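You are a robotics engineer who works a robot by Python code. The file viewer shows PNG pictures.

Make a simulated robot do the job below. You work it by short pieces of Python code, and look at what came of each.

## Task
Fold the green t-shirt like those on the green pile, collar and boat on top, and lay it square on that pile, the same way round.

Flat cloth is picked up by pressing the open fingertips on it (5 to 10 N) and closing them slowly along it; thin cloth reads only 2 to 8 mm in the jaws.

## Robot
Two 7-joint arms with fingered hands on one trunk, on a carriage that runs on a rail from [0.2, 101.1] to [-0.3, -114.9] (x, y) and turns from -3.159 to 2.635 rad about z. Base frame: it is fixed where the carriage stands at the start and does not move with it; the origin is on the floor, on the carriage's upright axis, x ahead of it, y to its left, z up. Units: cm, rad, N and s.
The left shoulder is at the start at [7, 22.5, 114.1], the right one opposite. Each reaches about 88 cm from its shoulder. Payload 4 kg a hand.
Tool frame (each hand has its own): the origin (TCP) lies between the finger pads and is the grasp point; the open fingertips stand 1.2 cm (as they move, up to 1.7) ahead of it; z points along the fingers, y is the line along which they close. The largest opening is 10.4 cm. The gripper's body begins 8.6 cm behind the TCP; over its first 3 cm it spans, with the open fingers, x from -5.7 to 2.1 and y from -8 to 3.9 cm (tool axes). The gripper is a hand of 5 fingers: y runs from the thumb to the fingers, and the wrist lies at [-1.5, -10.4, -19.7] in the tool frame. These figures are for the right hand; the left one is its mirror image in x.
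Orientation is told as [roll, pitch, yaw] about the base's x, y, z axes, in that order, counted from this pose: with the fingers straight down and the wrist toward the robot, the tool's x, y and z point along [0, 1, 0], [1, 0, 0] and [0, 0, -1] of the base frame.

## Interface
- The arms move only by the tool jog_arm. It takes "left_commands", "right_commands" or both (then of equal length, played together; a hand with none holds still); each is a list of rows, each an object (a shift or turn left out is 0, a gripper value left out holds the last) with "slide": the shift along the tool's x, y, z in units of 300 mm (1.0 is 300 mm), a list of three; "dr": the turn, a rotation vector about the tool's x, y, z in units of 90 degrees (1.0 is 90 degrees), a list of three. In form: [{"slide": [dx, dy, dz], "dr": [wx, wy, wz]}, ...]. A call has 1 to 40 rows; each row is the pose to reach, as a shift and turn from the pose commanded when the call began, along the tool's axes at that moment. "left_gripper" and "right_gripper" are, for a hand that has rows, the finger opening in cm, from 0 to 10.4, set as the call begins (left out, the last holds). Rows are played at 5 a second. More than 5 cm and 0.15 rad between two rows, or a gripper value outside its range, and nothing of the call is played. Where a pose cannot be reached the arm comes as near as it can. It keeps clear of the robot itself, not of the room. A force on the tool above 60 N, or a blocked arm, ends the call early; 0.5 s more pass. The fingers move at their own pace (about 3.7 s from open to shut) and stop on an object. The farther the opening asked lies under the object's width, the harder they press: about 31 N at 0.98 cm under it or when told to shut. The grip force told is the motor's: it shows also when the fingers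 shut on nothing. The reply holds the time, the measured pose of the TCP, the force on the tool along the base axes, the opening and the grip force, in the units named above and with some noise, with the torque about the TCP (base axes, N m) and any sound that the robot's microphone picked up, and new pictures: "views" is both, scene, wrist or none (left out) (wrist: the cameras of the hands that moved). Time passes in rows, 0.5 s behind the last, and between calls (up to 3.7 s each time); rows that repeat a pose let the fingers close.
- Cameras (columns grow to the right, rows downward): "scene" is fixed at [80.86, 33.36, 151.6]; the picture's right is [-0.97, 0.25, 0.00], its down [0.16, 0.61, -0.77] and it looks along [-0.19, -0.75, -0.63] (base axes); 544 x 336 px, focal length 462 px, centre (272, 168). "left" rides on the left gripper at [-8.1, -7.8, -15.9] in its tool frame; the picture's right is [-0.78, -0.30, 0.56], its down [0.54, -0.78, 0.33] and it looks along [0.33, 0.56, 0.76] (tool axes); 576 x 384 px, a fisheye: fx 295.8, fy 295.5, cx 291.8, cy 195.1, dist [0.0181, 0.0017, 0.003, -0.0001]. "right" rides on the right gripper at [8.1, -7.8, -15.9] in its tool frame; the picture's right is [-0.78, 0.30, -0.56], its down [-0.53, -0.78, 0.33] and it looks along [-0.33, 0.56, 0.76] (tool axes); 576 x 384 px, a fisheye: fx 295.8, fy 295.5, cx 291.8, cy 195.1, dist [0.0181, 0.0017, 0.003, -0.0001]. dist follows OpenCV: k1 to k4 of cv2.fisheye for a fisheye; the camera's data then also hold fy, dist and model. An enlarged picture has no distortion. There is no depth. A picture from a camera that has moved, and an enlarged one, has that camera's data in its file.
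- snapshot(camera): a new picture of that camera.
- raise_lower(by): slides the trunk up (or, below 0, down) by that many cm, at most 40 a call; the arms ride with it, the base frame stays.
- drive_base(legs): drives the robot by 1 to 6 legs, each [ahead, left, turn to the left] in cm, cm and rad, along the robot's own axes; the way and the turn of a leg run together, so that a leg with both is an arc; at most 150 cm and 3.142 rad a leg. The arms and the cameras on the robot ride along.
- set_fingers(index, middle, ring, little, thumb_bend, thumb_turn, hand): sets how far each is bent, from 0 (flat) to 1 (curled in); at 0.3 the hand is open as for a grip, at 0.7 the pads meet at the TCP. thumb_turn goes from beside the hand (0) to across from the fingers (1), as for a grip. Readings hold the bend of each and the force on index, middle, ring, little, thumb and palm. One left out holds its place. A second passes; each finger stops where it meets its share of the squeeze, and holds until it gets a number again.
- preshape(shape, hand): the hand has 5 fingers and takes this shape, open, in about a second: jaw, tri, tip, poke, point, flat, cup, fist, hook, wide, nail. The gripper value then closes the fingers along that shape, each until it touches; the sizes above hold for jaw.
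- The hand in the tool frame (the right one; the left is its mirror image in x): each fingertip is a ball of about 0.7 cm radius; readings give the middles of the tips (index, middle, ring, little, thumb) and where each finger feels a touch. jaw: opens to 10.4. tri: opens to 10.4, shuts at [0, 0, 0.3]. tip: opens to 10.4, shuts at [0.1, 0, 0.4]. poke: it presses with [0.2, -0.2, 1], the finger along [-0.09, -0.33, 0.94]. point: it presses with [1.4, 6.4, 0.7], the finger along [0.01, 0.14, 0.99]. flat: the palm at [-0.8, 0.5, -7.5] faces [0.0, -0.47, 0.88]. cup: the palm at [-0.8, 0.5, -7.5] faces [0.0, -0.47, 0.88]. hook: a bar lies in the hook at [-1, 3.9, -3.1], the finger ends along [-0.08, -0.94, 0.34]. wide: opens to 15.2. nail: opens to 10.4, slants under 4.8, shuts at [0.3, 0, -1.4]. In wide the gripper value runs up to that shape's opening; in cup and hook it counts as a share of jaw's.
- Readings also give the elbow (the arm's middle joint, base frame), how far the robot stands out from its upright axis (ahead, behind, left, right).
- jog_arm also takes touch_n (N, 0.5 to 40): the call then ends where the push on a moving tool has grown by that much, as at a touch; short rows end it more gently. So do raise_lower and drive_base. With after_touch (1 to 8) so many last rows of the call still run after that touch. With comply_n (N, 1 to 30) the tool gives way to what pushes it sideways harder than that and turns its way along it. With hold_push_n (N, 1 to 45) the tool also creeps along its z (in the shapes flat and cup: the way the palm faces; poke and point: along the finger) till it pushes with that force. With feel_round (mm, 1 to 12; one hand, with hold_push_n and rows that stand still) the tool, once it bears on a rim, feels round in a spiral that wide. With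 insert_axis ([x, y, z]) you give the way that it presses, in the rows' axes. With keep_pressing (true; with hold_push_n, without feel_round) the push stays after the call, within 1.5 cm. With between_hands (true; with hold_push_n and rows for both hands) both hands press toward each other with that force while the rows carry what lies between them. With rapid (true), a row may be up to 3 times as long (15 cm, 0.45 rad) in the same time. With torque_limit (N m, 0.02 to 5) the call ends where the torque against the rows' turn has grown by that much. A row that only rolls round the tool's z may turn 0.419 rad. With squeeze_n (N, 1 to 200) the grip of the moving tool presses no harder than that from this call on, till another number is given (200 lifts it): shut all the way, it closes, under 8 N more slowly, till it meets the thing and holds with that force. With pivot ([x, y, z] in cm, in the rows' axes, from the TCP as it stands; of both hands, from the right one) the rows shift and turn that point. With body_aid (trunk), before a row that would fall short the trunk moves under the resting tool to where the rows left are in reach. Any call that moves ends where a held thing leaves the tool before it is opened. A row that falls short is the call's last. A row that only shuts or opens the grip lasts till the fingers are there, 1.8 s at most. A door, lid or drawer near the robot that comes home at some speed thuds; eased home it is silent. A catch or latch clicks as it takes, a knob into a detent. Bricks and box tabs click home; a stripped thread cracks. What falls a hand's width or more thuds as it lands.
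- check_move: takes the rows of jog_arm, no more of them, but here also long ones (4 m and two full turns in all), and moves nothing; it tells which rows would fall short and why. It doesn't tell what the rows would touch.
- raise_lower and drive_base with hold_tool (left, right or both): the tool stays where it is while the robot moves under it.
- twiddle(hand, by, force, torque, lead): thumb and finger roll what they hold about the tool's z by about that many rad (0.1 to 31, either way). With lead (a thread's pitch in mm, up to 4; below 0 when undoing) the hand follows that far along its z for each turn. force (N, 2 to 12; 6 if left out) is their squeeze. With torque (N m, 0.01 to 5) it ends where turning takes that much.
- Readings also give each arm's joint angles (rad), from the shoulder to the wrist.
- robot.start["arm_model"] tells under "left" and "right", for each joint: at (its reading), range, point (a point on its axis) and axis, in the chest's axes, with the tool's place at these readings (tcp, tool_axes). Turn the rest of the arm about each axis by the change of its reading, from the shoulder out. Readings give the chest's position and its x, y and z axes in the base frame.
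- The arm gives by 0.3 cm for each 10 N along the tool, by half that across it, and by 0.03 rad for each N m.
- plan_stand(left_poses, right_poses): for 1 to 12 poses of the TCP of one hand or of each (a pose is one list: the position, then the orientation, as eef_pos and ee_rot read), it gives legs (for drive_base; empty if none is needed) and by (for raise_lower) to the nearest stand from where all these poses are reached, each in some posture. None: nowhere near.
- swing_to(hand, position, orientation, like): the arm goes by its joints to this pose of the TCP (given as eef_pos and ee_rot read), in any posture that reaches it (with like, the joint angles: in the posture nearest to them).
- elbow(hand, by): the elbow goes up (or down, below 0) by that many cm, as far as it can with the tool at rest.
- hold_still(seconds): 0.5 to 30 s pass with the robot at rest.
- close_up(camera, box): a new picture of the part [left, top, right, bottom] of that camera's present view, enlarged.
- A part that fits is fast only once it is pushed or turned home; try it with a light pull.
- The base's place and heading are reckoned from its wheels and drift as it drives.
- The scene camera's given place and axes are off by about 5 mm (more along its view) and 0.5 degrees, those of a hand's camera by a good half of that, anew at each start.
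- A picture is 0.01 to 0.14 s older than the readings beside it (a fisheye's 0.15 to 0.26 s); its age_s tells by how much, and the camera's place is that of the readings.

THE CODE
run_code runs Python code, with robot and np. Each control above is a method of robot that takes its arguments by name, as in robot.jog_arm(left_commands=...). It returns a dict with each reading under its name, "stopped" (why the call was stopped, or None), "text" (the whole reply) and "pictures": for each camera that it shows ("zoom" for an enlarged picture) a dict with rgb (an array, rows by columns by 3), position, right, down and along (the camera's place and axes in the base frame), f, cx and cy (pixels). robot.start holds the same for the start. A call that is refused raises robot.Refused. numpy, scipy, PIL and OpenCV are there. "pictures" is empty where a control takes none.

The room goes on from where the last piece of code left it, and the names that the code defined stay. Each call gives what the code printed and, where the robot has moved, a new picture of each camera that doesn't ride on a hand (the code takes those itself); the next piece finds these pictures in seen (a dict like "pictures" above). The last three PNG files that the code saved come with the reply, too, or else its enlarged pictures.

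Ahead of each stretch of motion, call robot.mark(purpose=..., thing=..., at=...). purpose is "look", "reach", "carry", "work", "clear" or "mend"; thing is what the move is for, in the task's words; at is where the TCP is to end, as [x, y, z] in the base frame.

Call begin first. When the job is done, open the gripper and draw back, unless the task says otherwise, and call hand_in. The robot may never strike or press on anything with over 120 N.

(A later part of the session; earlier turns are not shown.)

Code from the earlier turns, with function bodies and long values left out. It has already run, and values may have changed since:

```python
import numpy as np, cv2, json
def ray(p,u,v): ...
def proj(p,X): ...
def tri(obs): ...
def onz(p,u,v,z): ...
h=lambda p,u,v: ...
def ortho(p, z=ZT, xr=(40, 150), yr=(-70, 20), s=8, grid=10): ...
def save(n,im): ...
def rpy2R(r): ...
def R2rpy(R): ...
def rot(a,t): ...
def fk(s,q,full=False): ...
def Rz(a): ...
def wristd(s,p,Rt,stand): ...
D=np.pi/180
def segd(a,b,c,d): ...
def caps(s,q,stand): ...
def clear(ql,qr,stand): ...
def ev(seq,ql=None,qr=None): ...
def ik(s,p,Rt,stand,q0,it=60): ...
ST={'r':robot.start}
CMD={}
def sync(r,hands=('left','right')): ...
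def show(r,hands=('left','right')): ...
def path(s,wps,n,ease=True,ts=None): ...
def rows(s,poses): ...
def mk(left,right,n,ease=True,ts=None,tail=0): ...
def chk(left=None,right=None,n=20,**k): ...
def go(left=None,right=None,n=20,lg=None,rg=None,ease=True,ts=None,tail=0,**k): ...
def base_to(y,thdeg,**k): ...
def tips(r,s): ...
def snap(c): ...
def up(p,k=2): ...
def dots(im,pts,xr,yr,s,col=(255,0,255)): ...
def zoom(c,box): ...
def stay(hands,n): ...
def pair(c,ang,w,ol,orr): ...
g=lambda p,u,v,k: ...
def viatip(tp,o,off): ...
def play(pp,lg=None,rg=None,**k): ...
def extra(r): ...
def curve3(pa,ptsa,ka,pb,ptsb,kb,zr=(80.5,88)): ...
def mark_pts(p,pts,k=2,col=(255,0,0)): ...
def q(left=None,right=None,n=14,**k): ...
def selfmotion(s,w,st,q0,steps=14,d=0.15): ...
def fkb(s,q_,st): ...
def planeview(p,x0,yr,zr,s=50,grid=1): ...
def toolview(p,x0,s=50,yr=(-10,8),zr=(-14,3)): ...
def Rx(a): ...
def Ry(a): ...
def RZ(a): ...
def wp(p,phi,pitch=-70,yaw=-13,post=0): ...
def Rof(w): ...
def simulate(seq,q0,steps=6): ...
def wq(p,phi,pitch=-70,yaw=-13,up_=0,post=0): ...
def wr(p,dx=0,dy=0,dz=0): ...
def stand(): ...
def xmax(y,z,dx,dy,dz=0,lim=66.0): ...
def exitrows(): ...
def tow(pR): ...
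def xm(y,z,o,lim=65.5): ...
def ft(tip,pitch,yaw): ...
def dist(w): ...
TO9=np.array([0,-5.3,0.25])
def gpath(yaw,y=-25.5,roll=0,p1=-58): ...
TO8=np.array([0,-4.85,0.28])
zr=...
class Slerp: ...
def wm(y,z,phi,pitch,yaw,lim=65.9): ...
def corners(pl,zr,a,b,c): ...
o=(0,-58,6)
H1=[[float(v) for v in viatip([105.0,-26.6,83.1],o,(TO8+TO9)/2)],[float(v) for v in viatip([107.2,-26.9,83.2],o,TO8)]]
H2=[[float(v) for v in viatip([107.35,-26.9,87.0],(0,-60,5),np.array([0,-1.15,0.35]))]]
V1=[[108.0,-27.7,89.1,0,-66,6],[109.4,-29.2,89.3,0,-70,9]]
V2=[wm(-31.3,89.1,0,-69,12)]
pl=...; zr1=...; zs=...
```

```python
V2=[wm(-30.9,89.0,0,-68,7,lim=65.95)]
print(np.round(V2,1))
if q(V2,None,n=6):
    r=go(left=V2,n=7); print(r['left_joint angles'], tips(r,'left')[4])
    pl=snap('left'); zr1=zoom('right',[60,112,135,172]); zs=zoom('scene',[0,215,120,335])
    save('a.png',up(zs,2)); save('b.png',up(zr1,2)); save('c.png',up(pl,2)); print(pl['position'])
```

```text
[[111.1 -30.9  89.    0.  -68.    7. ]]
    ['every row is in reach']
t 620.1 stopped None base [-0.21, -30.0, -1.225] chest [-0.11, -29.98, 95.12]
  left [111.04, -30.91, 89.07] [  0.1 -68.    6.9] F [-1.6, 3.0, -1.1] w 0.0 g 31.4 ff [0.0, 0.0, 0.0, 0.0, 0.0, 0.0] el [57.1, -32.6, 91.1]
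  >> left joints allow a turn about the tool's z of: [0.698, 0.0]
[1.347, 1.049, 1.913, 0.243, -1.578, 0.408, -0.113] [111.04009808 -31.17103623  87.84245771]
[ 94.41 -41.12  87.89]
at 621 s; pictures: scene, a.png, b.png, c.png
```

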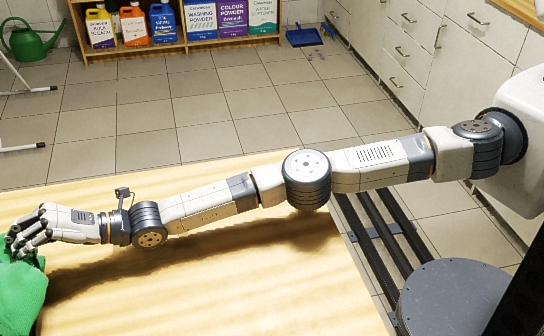

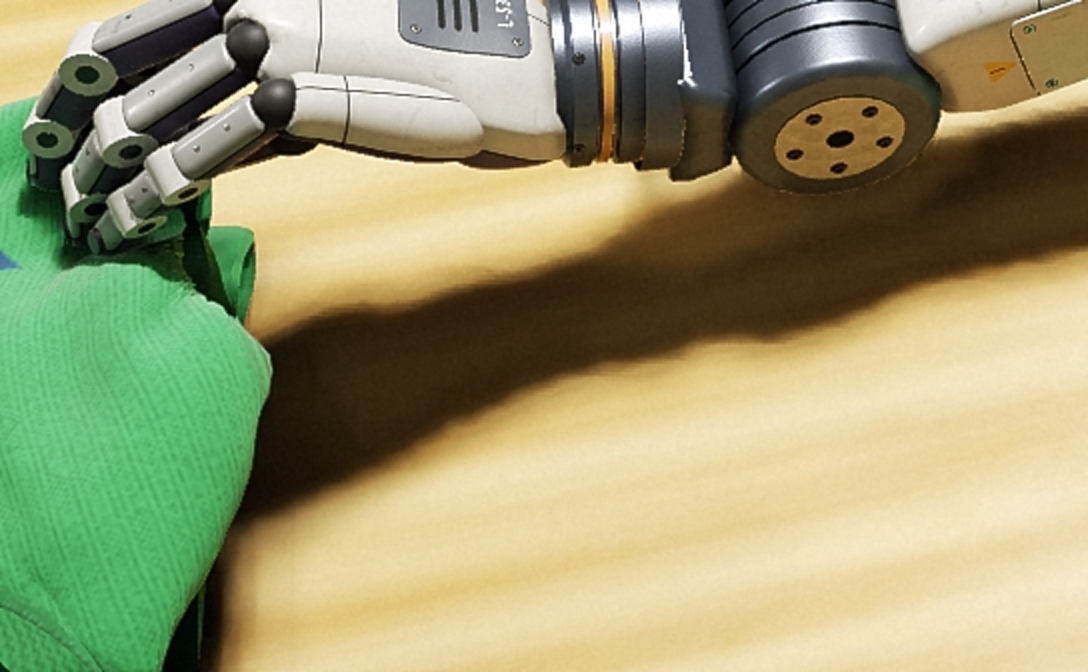

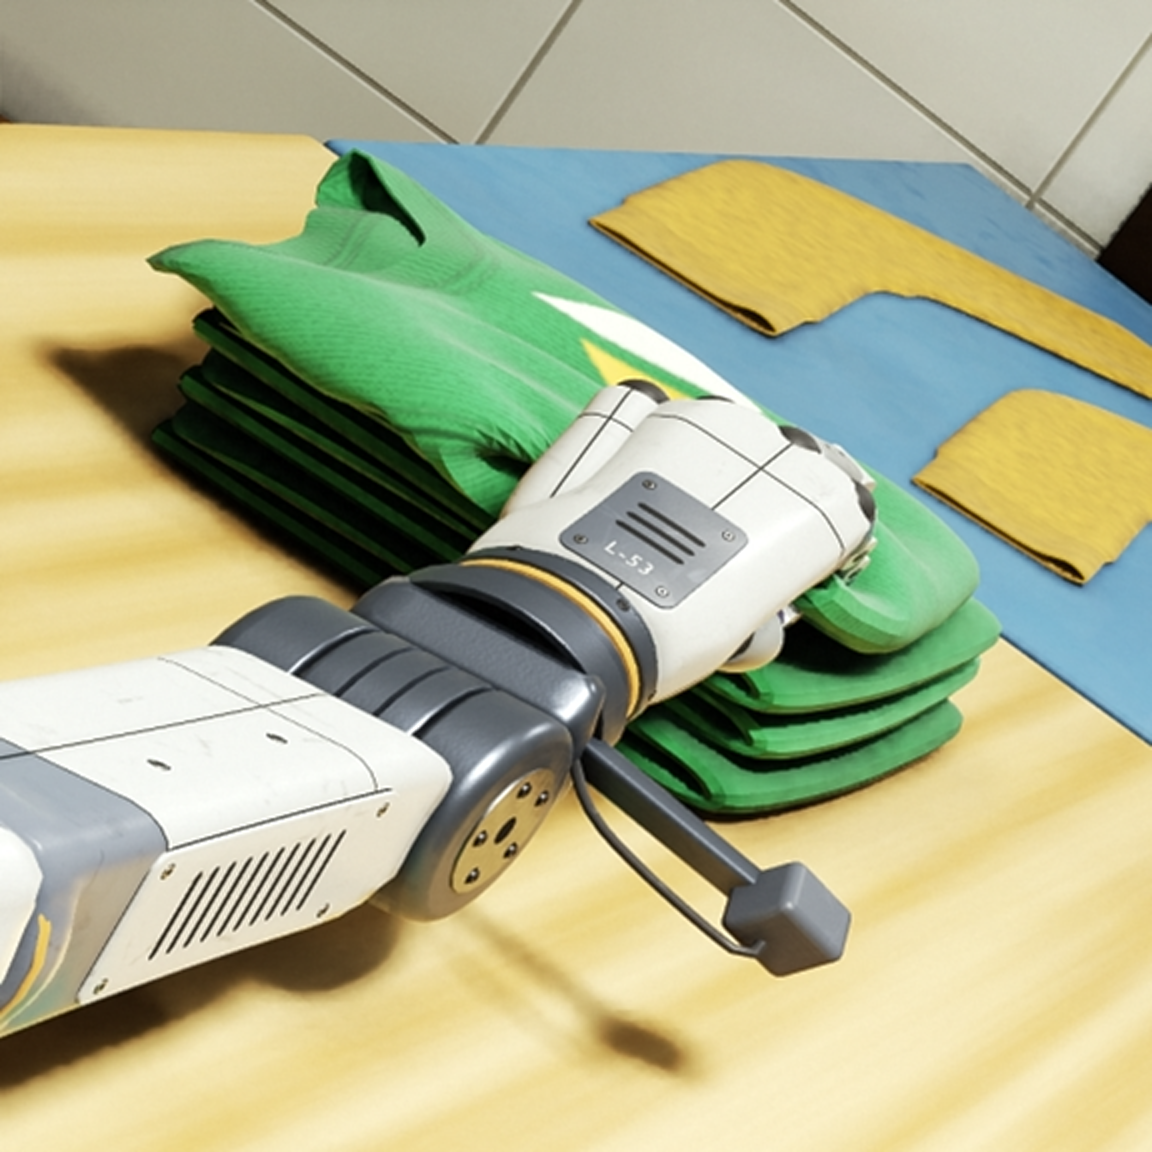

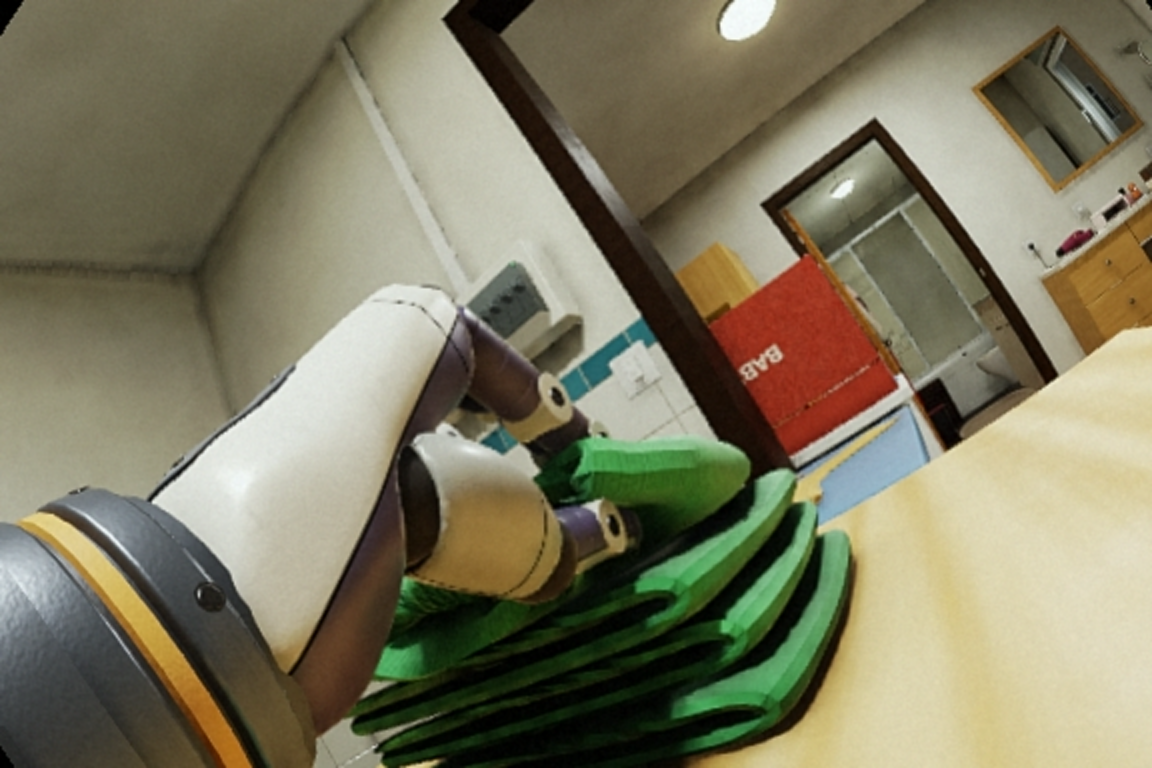

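```python
import inspect
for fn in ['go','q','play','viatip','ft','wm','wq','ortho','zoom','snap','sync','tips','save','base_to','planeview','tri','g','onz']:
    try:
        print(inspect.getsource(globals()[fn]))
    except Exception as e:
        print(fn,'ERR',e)
print(CMD)
```

```text
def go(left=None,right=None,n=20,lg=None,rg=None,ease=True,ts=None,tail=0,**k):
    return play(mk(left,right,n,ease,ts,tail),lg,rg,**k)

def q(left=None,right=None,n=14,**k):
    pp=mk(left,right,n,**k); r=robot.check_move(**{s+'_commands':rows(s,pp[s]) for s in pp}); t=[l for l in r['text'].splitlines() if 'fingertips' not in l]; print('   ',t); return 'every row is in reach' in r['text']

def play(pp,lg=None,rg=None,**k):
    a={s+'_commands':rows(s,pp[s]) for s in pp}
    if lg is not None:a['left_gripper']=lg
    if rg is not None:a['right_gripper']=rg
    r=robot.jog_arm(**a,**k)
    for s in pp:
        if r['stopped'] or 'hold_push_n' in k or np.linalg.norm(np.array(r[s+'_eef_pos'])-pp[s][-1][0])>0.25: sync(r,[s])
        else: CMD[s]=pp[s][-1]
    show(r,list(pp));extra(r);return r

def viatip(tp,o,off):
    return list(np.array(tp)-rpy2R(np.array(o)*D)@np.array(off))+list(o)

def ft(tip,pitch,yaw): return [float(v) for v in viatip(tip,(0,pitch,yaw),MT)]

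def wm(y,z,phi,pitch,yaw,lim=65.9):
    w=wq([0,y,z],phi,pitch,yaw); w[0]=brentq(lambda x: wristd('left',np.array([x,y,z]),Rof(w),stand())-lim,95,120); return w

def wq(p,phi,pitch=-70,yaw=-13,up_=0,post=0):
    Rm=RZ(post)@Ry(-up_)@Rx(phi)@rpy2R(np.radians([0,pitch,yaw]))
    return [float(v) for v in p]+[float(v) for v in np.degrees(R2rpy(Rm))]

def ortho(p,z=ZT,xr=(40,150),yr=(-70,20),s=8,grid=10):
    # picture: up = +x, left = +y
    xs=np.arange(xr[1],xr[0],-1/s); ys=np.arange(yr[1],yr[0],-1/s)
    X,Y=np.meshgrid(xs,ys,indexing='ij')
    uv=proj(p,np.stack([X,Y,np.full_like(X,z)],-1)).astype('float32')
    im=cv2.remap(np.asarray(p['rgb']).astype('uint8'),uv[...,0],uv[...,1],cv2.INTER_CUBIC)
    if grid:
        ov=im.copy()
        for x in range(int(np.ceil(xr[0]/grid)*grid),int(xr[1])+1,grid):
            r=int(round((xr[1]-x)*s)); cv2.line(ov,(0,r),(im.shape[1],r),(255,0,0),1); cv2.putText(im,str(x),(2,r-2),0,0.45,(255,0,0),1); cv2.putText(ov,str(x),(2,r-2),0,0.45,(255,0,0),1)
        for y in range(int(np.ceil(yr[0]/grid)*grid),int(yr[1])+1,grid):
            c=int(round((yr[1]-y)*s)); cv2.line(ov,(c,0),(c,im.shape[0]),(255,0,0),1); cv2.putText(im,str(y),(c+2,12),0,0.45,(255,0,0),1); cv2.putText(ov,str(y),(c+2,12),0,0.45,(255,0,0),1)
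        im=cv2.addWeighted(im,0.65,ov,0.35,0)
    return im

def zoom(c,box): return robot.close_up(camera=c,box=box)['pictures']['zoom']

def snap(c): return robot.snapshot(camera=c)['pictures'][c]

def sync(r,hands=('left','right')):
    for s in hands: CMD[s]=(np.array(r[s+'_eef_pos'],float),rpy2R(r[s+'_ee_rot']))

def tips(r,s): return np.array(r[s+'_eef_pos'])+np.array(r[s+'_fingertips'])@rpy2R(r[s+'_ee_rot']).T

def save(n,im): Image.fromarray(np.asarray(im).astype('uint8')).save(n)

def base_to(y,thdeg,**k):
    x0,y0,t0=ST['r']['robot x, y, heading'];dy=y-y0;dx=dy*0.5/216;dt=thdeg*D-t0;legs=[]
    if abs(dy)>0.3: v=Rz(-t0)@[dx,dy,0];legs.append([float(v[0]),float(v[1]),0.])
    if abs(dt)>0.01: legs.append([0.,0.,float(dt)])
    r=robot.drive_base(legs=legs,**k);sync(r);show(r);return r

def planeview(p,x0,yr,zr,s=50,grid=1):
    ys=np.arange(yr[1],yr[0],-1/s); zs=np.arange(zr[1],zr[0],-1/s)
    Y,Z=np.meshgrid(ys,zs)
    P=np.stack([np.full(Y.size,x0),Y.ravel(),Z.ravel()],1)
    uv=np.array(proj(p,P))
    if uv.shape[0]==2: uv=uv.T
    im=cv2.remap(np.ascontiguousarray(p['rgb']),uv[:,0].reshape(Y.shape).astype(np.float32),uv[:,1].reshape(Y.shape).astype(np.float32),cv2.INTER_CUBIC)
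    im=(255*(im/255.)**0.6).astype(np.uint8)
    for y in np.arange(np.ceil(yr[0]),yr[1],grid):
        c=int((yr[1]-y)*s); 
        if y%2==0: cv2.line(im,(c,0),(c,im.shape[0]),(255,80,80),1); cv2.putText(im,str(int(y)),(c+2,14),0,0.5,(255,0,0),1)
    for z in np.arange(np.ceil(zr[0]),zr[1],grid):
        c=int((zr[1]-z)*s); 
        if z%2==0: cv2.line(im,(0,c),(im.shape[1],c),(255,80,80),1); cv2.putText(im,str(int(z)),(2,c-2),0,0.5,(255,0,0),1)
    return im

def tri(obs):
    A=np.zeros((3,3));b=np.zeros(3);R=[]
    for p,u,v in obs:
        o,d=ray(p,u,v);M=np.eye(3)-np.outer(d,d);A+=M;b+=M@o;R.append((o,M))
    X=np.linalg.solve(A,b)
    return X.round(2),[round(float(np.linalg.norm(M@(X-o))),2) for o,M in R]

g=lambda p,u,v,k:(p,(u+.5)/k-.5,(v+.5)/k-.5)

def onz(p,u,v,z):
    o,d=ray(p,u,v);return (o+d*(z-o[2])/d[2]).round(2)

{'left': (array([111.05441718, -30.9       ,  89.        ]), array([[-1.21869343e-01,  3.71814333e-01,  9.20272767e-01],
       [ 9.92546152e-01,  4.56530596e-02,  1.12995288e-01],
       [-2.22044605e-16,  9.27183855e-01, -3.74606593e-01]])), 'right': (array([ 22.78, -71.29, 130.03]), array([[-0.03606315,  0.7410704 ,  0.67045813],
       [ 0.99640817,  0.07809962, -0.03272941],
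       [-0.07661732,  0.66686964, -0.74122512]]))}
at 621 s; pictures: none, as the robot has not moved
```

```python
pl=snap('left'); save('a.png',up(pl['rgb'],2) if callable(up) else pl['rgb'])
zr=zoom('right',[60,112,135,172]); save('b.png',zr['rgb'])
zs=zoom('scene',[0,215,120,335]); save('c.png',zs['rgb'])
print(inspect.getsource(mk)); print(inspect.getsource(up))
for n in ['EX','TO9','TO8','TO5','MT']:
    print(n,globals().get(n))
print(tips(ST['r'],'left'))
```

```text
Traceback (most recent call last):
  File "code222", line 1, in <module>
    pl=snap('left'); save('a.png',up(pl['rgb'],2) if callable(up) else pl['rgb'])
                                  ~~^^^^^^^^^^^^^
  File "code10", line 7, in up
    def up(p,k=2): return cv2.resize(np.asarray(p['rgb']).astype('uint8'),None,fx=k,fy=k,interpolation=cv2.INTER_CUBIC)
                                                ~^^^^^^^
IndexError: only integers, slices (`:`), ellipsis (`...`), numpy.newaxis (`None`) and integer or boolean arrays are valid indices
at 623 s; pictures: none, as the robot has not moved
```

```python
save('a.png',up(pl,2))
zr=zoom('right',[60,112,135,172]); save('b.png',zr['rgb'])
zs=zoom('scene',[0,215,120,335]); save('c.png',zs['rgb'])
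for n in ['EX','TO9','TO8','TO5','MT']:
    print(n,globals().get(n))
print(tips(ST['r'],'left'))
```

```text
EX [(array([111.08845012, -16.28140606,  88.9915667 ]), array([[ 0.04361939,  0.42221602,  0.90544518],
       [ 0.98932555, -0.14438861,  0.01966923],
       [ 0.13904064,  0.8949221 , -0.42400724]])), (array([111.07491034, -16.22242621,  89.18930333]), array([[ 0.0348995 ,  0.42236081,  0.90575569],
       [ 0.98966482, -0.14073929,  0.02749523],
       [ 0.13908832,  0.89543497, -0.42290737]])), (array([111.01427003, -16.12388458,  89.38828924]), array([[ 0.02617695,  0.42247344,  0.90599722],
       [ 0.98992873, -0.13708886,  0.03532361],
       [ 0.13912541,  0.89594801, -0.42180716]])), (array([110.92955118, -16.00401467,  89.58878634]), array([[ 0.01745241,  0.42255389,  0.90616975],
       [ 0.99011725, -0.13343759,  0.04315377],
       [ 0.1391519 ,  0.89646116, -0.42070671]])), (array([110.77751963, -15.80276718,  89.78964022]), array([[ 0.00872654,  0.42260217,  0.90627328],
       [ 0.99023036, -0.12978577,  0.05098514],
       [ 0.1391678 ,  0.89697439, -0.41960608]])), (array([110.51506903, -15.47997742,  89.99024759]), array([[ 1.38777878e-17,  4.22618262e-01,  9.06307787e-01],
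       [ 9.90268069e-01, -1.26133665e-01,  5.88170940e-02],
       [ 1.39173101e-01,  8.97487662e-01, -4.18505370e-01]])), (array([110.16541311, -15.0837062 ,  90.19169701]), array([[-0.00872654,  0.42260217,  0.90627328],
       [ 0.99023036, -0.12248156,  0.06664905],
       [ 0.1391678 ,  0.89800093, -0.41740466]])), (array([109.75176558, -14.6620146 ,  90.39507697]), array([[-0.01745241,  0.42255389,  0.90616975],
       [ 0.99011725, -0.11882974,  0.07448041],
       [ 0.1391519 ,  0.89851416, -0.41630403]])), (array([109.2973402 , -14.26296398,  90.60147595]), array([[-0.02617695,  0.42247344,  0.90599722],
       [ 0.98992873, -0.11517847,  0.08231058],
       [ 0.13912541,  0.89902731, -0.41520358]])), (array([108.76858541, -13.91962656,  90.69108414]), array([[-0.0348995 ,  0.42236081,  0.90575569],
       [ 0.98966482, -0.11152804,  0.09013896],
       [ 0.13908832,  0.89954035, -0.41410337]])), (array([108.14082944, -13.62723357,  90.72799104]), array([[-0.04361939,  0.42221602,  0.90544518],
       [ 0.98932555, -0.10787872,  0.09796496],
       [ 0.13904064,  0.90005323, -0.4130035 ]])), (array([107.4167643 , -13.35625716,  90.82198079]), array([[-0.05233596,  0.42203908,  0.90506572],
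       [ 0.98891094, -0.10423079,  0.10578797],
       [ 0.13898237,  0.90056591, -0.41190404]])), (array([106.61812731, -13.10785016,  90.95180328]), array([[-0.06104854,  0.42182999,  0.90461734],
       [ 0.98842102, -0.10058452,  0.11360741],
       [ 0.13891352,  0.90107836, -0.41080509]])), (array([105.76665578, -12.8831654 ,  91.09620843]), array([[-0.06975647,  0.42158878,  0.90410007],
       [ 0.98785583, -0.09694021,  0.12142267],
       [ 0.13883408,  0.90159054, -0.40970673]]))]
TO9 [ 0.   -5.3   0.25]
TO8 [ 0.   -4.85  0.28]
TO5 [ 0.   -3.5   0.35]
MT [ 1.1   8.07 -0.21]
[[111.92563598 -31.4357018   89.4308137 ]
 [111.80219036 -30.19150778  89.50592979]
 [110.65730938 -28.20647107  89.00535333]
 [109.50638819 -26.83770815  89.69118747]
 [111.04009808 -31.17103623  87.84245771]]
at 623 s; pictures: a.png, b.png, c.png
```

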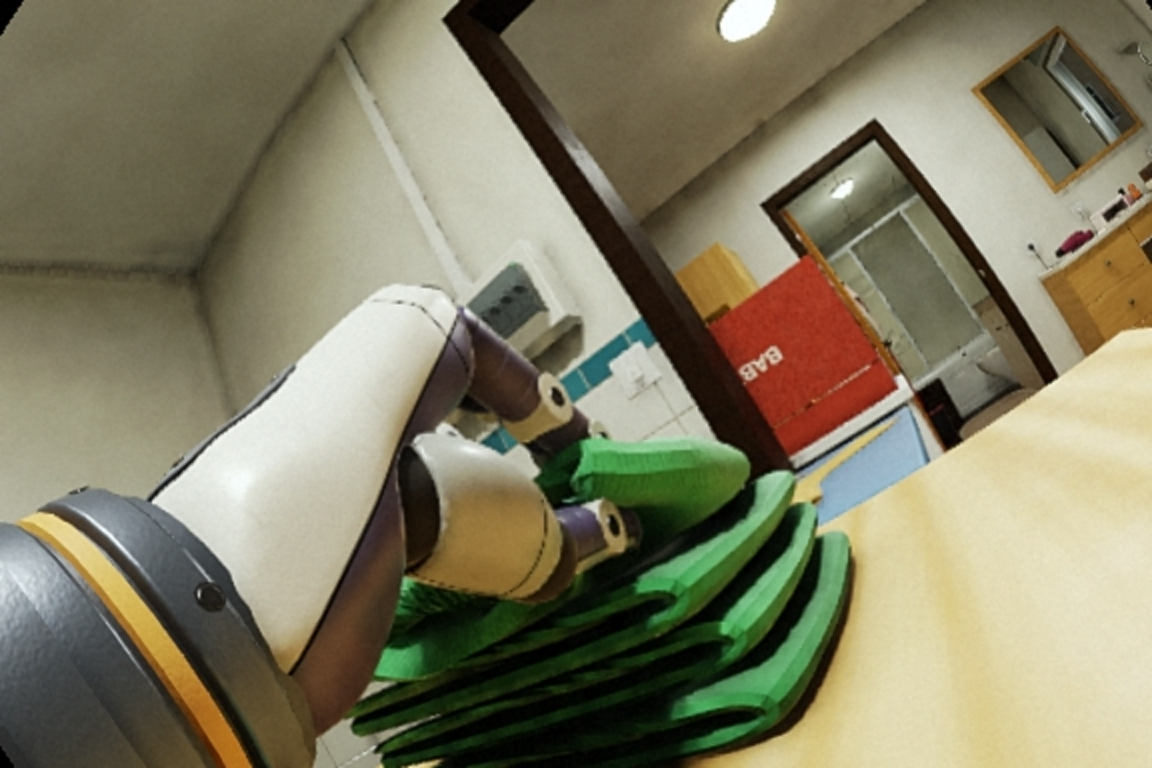

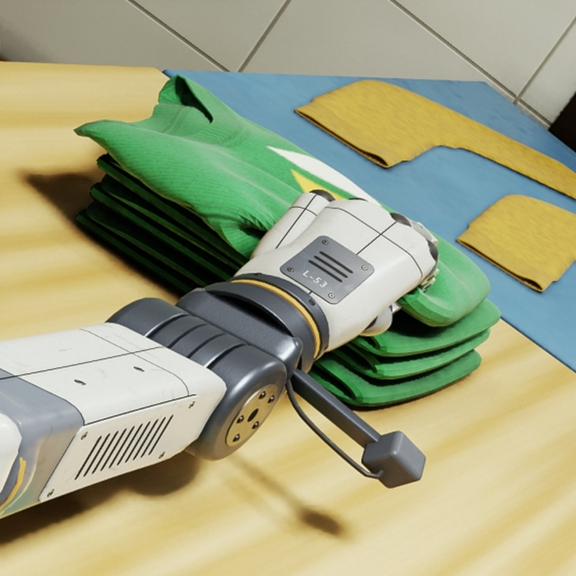

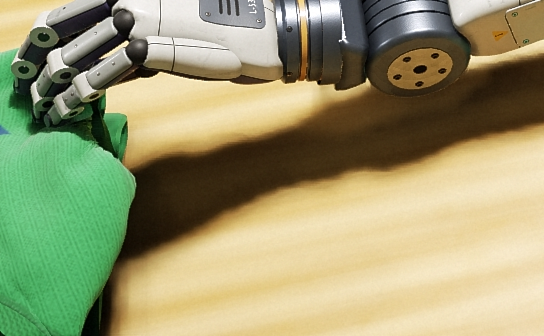

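```python
print(stand())
R0=CMD['left'][1]
W=[]
for i,(tx,ty,tz,op) in enumerate([(111.03,-31.17,87.8,1.2),(111.0,-31.2,87.75,2),(110.9,-31.3,87.7,3),(110.6,-31.6,87.7,4),(110.3,-32.3,87.7,5),(110,-33.5,87.7,5),(109.5,-35,87.7,5),(108.5,-36.5,88.2,5)]):
    off=np.array([0,-(0.75+op/2),0.33])
    w=viatip((tx,ty,tz),(0,-68,7),off)
    print(np.round(w,2),round(wristd('left',np.array(w[:3]),Rof(w),stand()),2))
print(wristd('left',CMD['left'][0],CMD['left'][1],stand()))
```

```text
(-30.0, -1.225, 95.12)
[109.84 -31.29  88.5    0.   -68.     7.  ] 85.14
[109.52 -31.34  88.73   0.   -68.     7.  ] 84.77
[109.06 -31.46  89.02   0.   -68.     7.  ] 84.24
[108.4  -31.78  89.37   0.   -68.     7.  ] 83.52
[107.74 -32.5   89.71   0.   -68.     7.  ] 82.83
[107.44 -33.7   89.71   0.   -68.     7.  ] 82.64
[106.94 -35.2   89.71   0.   -68.     7.  ] 82.3
[105.94 -36.7   90.21   0.   -68.     7.  ] 81.37
65.9456239617615
at 623 s; pictures: none, as the robot has not moved
```

```python
print(D, np.pi/180); print(rpy2R(np.radians([0,-68,7]))); print(Rof([0,0,0,0,-68,7]))
```

```text
0.017453292519943295 0.017453292519943295
[[-0.16627372 -0.72057986  0.67314019]
 [ 0.97958415 -0.04248018  0.19649509]
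 [-0.11299529  0.69206943  0.71293195]]
[[-0.16627372 -0.72057986  0.67314019]
 [ 0.97958415 -0.04248018  0.19649509]
 [-0.11299529  0.69206943  0.71293195]]
at 623 s; pictures: none, as the robot has not moved
```

```python
R0=np.array([[0,1,0],[1,0,0],[0,0,-1]],float)
print(np.abs(rpy2R(np.radians([0,-68,7]))-CMD['left'][1]).max())
for i,(tx,ty,tz,op) in enumerate([(111.03,-31.17,87.8,1.2),(111.0,-31.2,87.75,2),(110.9,-31.3,87.7,3),(110.6,-31.6,87.7,4),(110.3,-32.3,87.7,5),(110,-33.5,87.7,5),(109.5,-35,87.7,5),(108.5,-36.5,88.2,5)]):
    off=np.array([0,-(0.75+op/2),0.33])
    w=viatip((tx,ty,tz),(0,-68,7),off)
    print(np.round(w,2),round(wristd('left',np.array(w[:3]),Rof(w),stand()),2))
print(ST['r']['left_fingertips'], ST['r'].get('left_opening'))
print([k for k in ST['r'].keys()])
```

```text
3.3306690738754696e-16
[111.23 -31.15  89.18   0.   -68.     7.  ] 66.11
[111.35 -31.16  89.5    0.   -68.     7.  ] 66.19
[111.43 -31.23  89.91   0.   -68.     7.  ] 66.23
[111.32 -31.51  90.37   0.   -68.     7.  ] 66.08
[111.2  -32.19  90.84   0.   -68.     7.  ] 65.96
[110.9  -33.39  90.84   0.   -68.     7.  ] 65.76
[110.4  -34.89  90.84   0.   -68.     7.  ] 65.41
[109.4  -36.39  91.34   0.   -68.     7.  ] 64.55
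[[-0.63, 0.64, 0.62], [0.62, 0.72, 0.62], [2.73, -0.08, -0.02], [4.23, 0.19, -1.18], [-0.26, -1.15, 0.43]] None
['stopped', 'text', 'clock', 'left_eef_pos', 'left_ee_rot', 'left_contact_force', 'left_wrist_torque', 'left_grip_width', 'left_grasp_force', 'left_shape', 'left_bend', 'left_finger forces', 'left_fingertips', 'left_joint angles', 'left_elbow', 'right_eef_pos', 'right_ee_rot', 'right_contact_force', 'right_wrist_torque', 'right_grip_width', 'right_grasp_force', 'right_shape', 'right_bend', 'right_finger forces', 'right_fingertips', 'right_joint angles', 'right_elbow', "left joints allow a turn about the tool's z of", 'trunk travel left (down, up)', 'robot x, y, heading', 'stands out', 'chest position', 'chest axes', 'pictures']
at 623 s; pictures: none, as the robot has not moved
```

```python
Rk=CMD['left'][1]
pts=[(111.05,-30.93,89.25),(111.07,-30.97,89.55),(111.1,-31.03,89.85),(111.1,-31.1,90.15),(111.1,-31.25,90.45),(111.1,-31.55,90.7),(111.1,-32.1,90.85),(111.0,-32.8,90.85),(110.8,-33.6,90.85),(110.5,-34.4,90.85),(110.1,-35.2,90.9),(109.6,-35.9,91.0),(109.0,-36.4,91.3),(108.4,-36.7,91.8)]
EX=[(np.array(p),Rk) for p in pts]
r=robot.check_move(left_commands=rows('left',EX)); print(r['text'])
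robot.mark(purpose='clear',thing='green t-shirt',at=[108.4,-36.7,91.8])
r=play({'left':EX},lg=5.0)
print(tips(r,'left'))
pl=snap('left'); save('a.png',up(pl,2))
zr=zoom('right',[60,112,135,172]); save('b.png',zr['rgb'])
zs=zoom('scene',[0,215,120,335]); save('c.png',zs['rgb'])
```

```text
every row is in reach
left fingertips at the last pose, as now bent (base frame): [[109.3, -37.3, 92.2], [109.1, -36.0, 92.2], [108.0, -34.1, 91.7], [106.8, -32.7, 92.5], [108.3, -36.9, 90.6]]
t 626.0 stopped None base [-0.21, -30.0, -1.223] chest [-0.1, -30.01, 95.0]
  left [108.35, -36.77, 91.82] [ -0.1 -68.1   7. ] F [-1.5, 2.7, -1.5] w 5.04 g 0.0 ff [0.1, 0.0, 0.0, 0.0, 0.1, 0.0] el [54.5, -42.6, 92.4]
  >> left joints allow a turn about the tool's z of: [1.396, -0.698]
[[109.99979495 -37.14283399  94.66136788]
 [109.84099951 -35.46970639  94.79376142]
 [109.18262254 -33.96784946  94.71335308]
 [108.00382138 -32.63897239  95.49534641]
 [107.35805236 -36.89214551  88.63289781]]
at 626 s; pictures: scene, a.png, b.png, c.png
```

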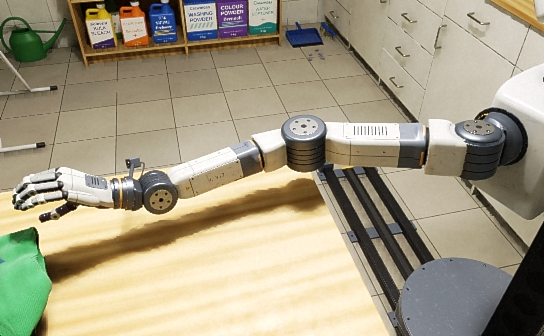

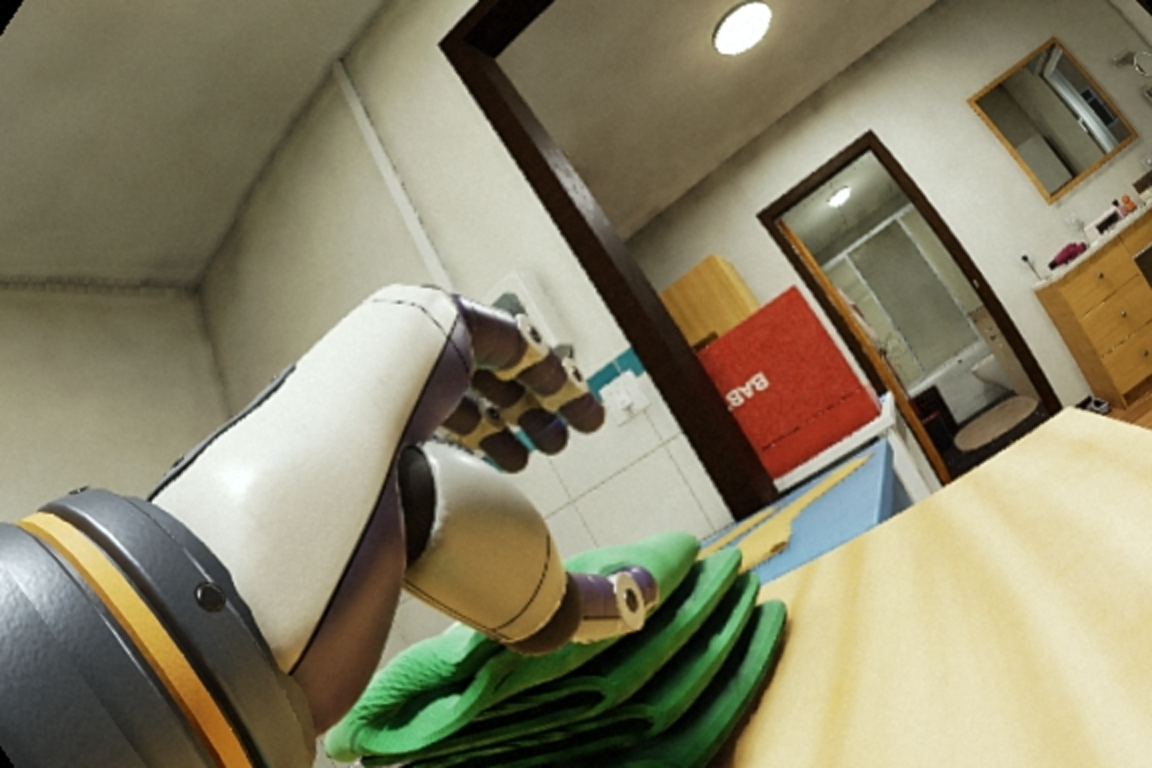

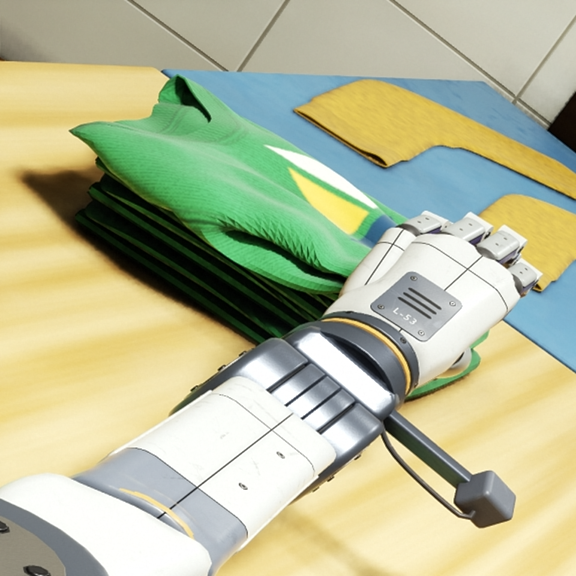

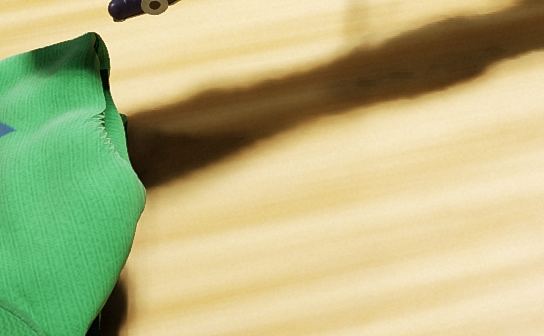

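```python
W=[[107,-35.5,96,0,-58,7],[103,-24,101,0,-36,7]]
for w in W: print(wristd('left',np.array(w[:3]),Rof(w),stand()))
ok=q(left=W,n=14)
if ok:
    robot.mark(purpose='clear',thing='green t-shirt',at=W[-1][:3])
    r=go(left=W,n=14)
    print(r['left_joint angles'])
    pl=snap('left'); save('a.png',up(pl,2))
    save('b.png',ortho(pl,88.5,(98,135),(-42,-2),22,5))
    zr=zoom('right',[60,112,135,172]); save('c.png',zr['rgb'])
```

```text
61.777714373067155
61.63271600395327
    ['every row is in reach']
t 629.3 stopped None base [-0.21, -30.0, -1.225] chest [-0.12, -30.02, 95.2]
  left [102.95, -24.09, 101.0] [ -0.2 -36.1   7. ] F [-0.6, 1.6, -0.6] w 5.0 g 0.1 ff [0.1, 0.1, 0.0, 0.0, 0.0, 0.0] el [51.4, -29.4, 114.7]
  >> left joints allow a turn about the tool's z of: [0.175, -0.873]
[2.705, 0.819, 1.902, 0.869, -2.683, -0.113, -0.274]
at 629 s; pictures: scene, a.png, b.png, c.png
```

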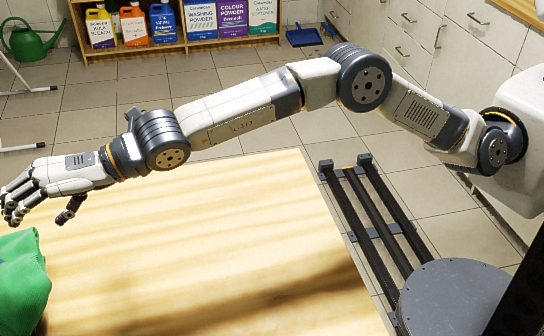

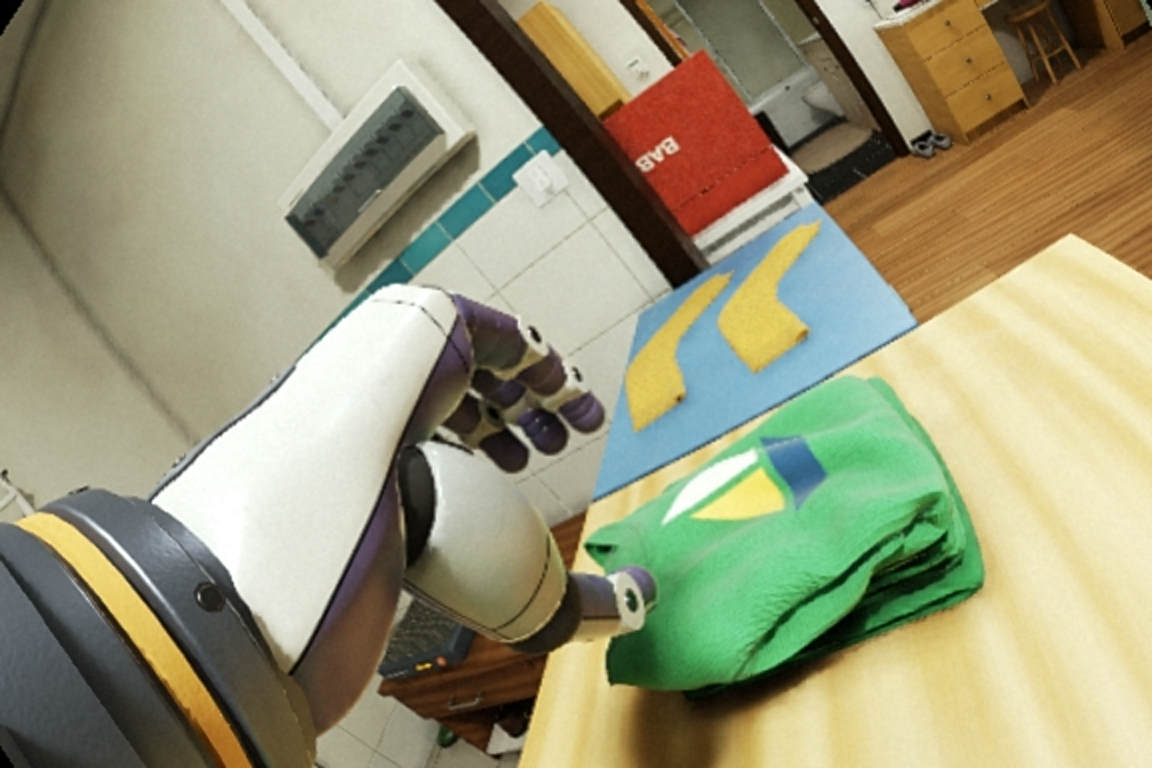

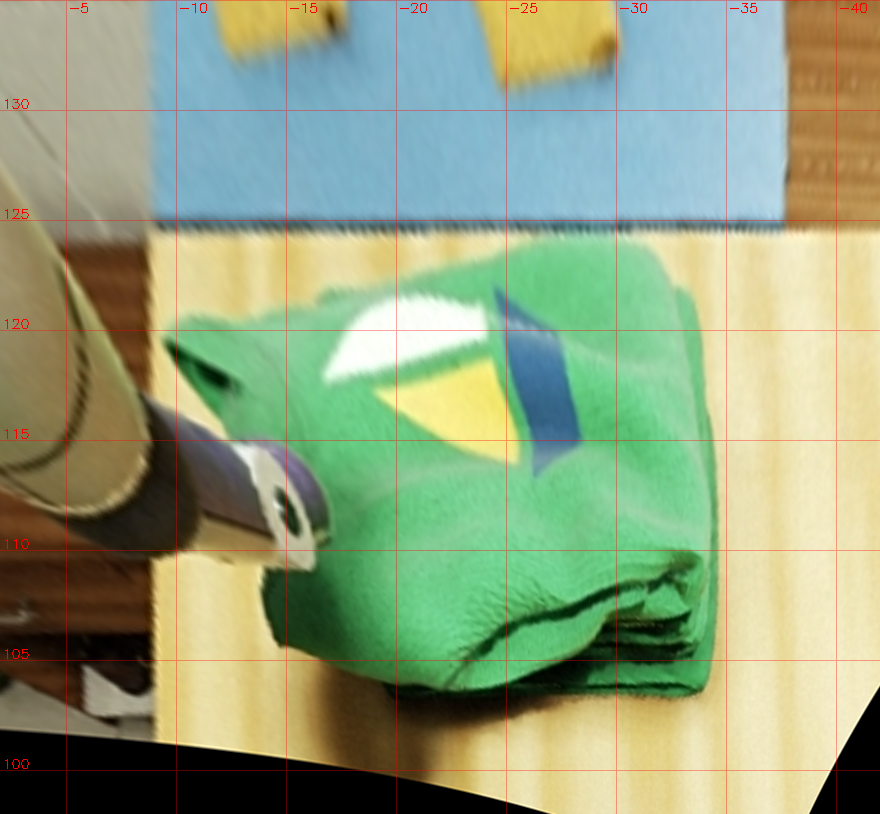

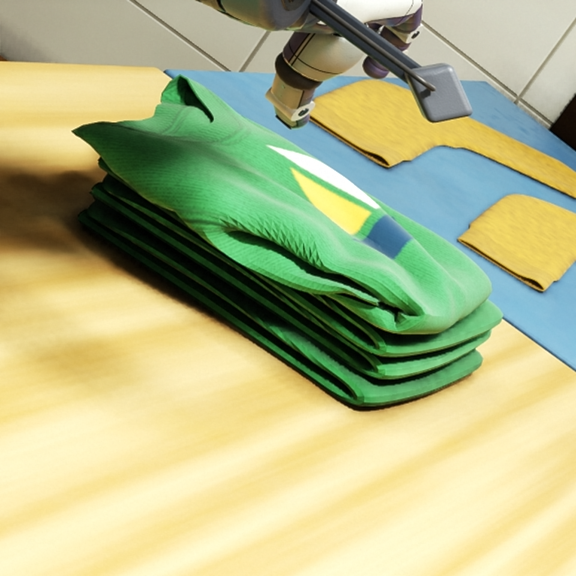

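```python
zl=zoom('left',[280,170,510,365]); save('a.png',up(zl,2))
zr=zoom('right',[66,115,130,162]); save('b.png',up(zr,2))
zs=zoom('scene',[0,215,120,335]); save('c.png',up(zs,2))
print(zl['position'],zr['position'],zl['rgb'].shape,zr['rgb'].shape,zs['rgb'].shape)
```

```text
[ 88.27 -34.01 109.37] [  5.97 -63.34 135.96] (576, 576, 3) (576, 576, 3) (336, 544, 3)
at 629 s; pictures: a.png, b.png, c.png
```

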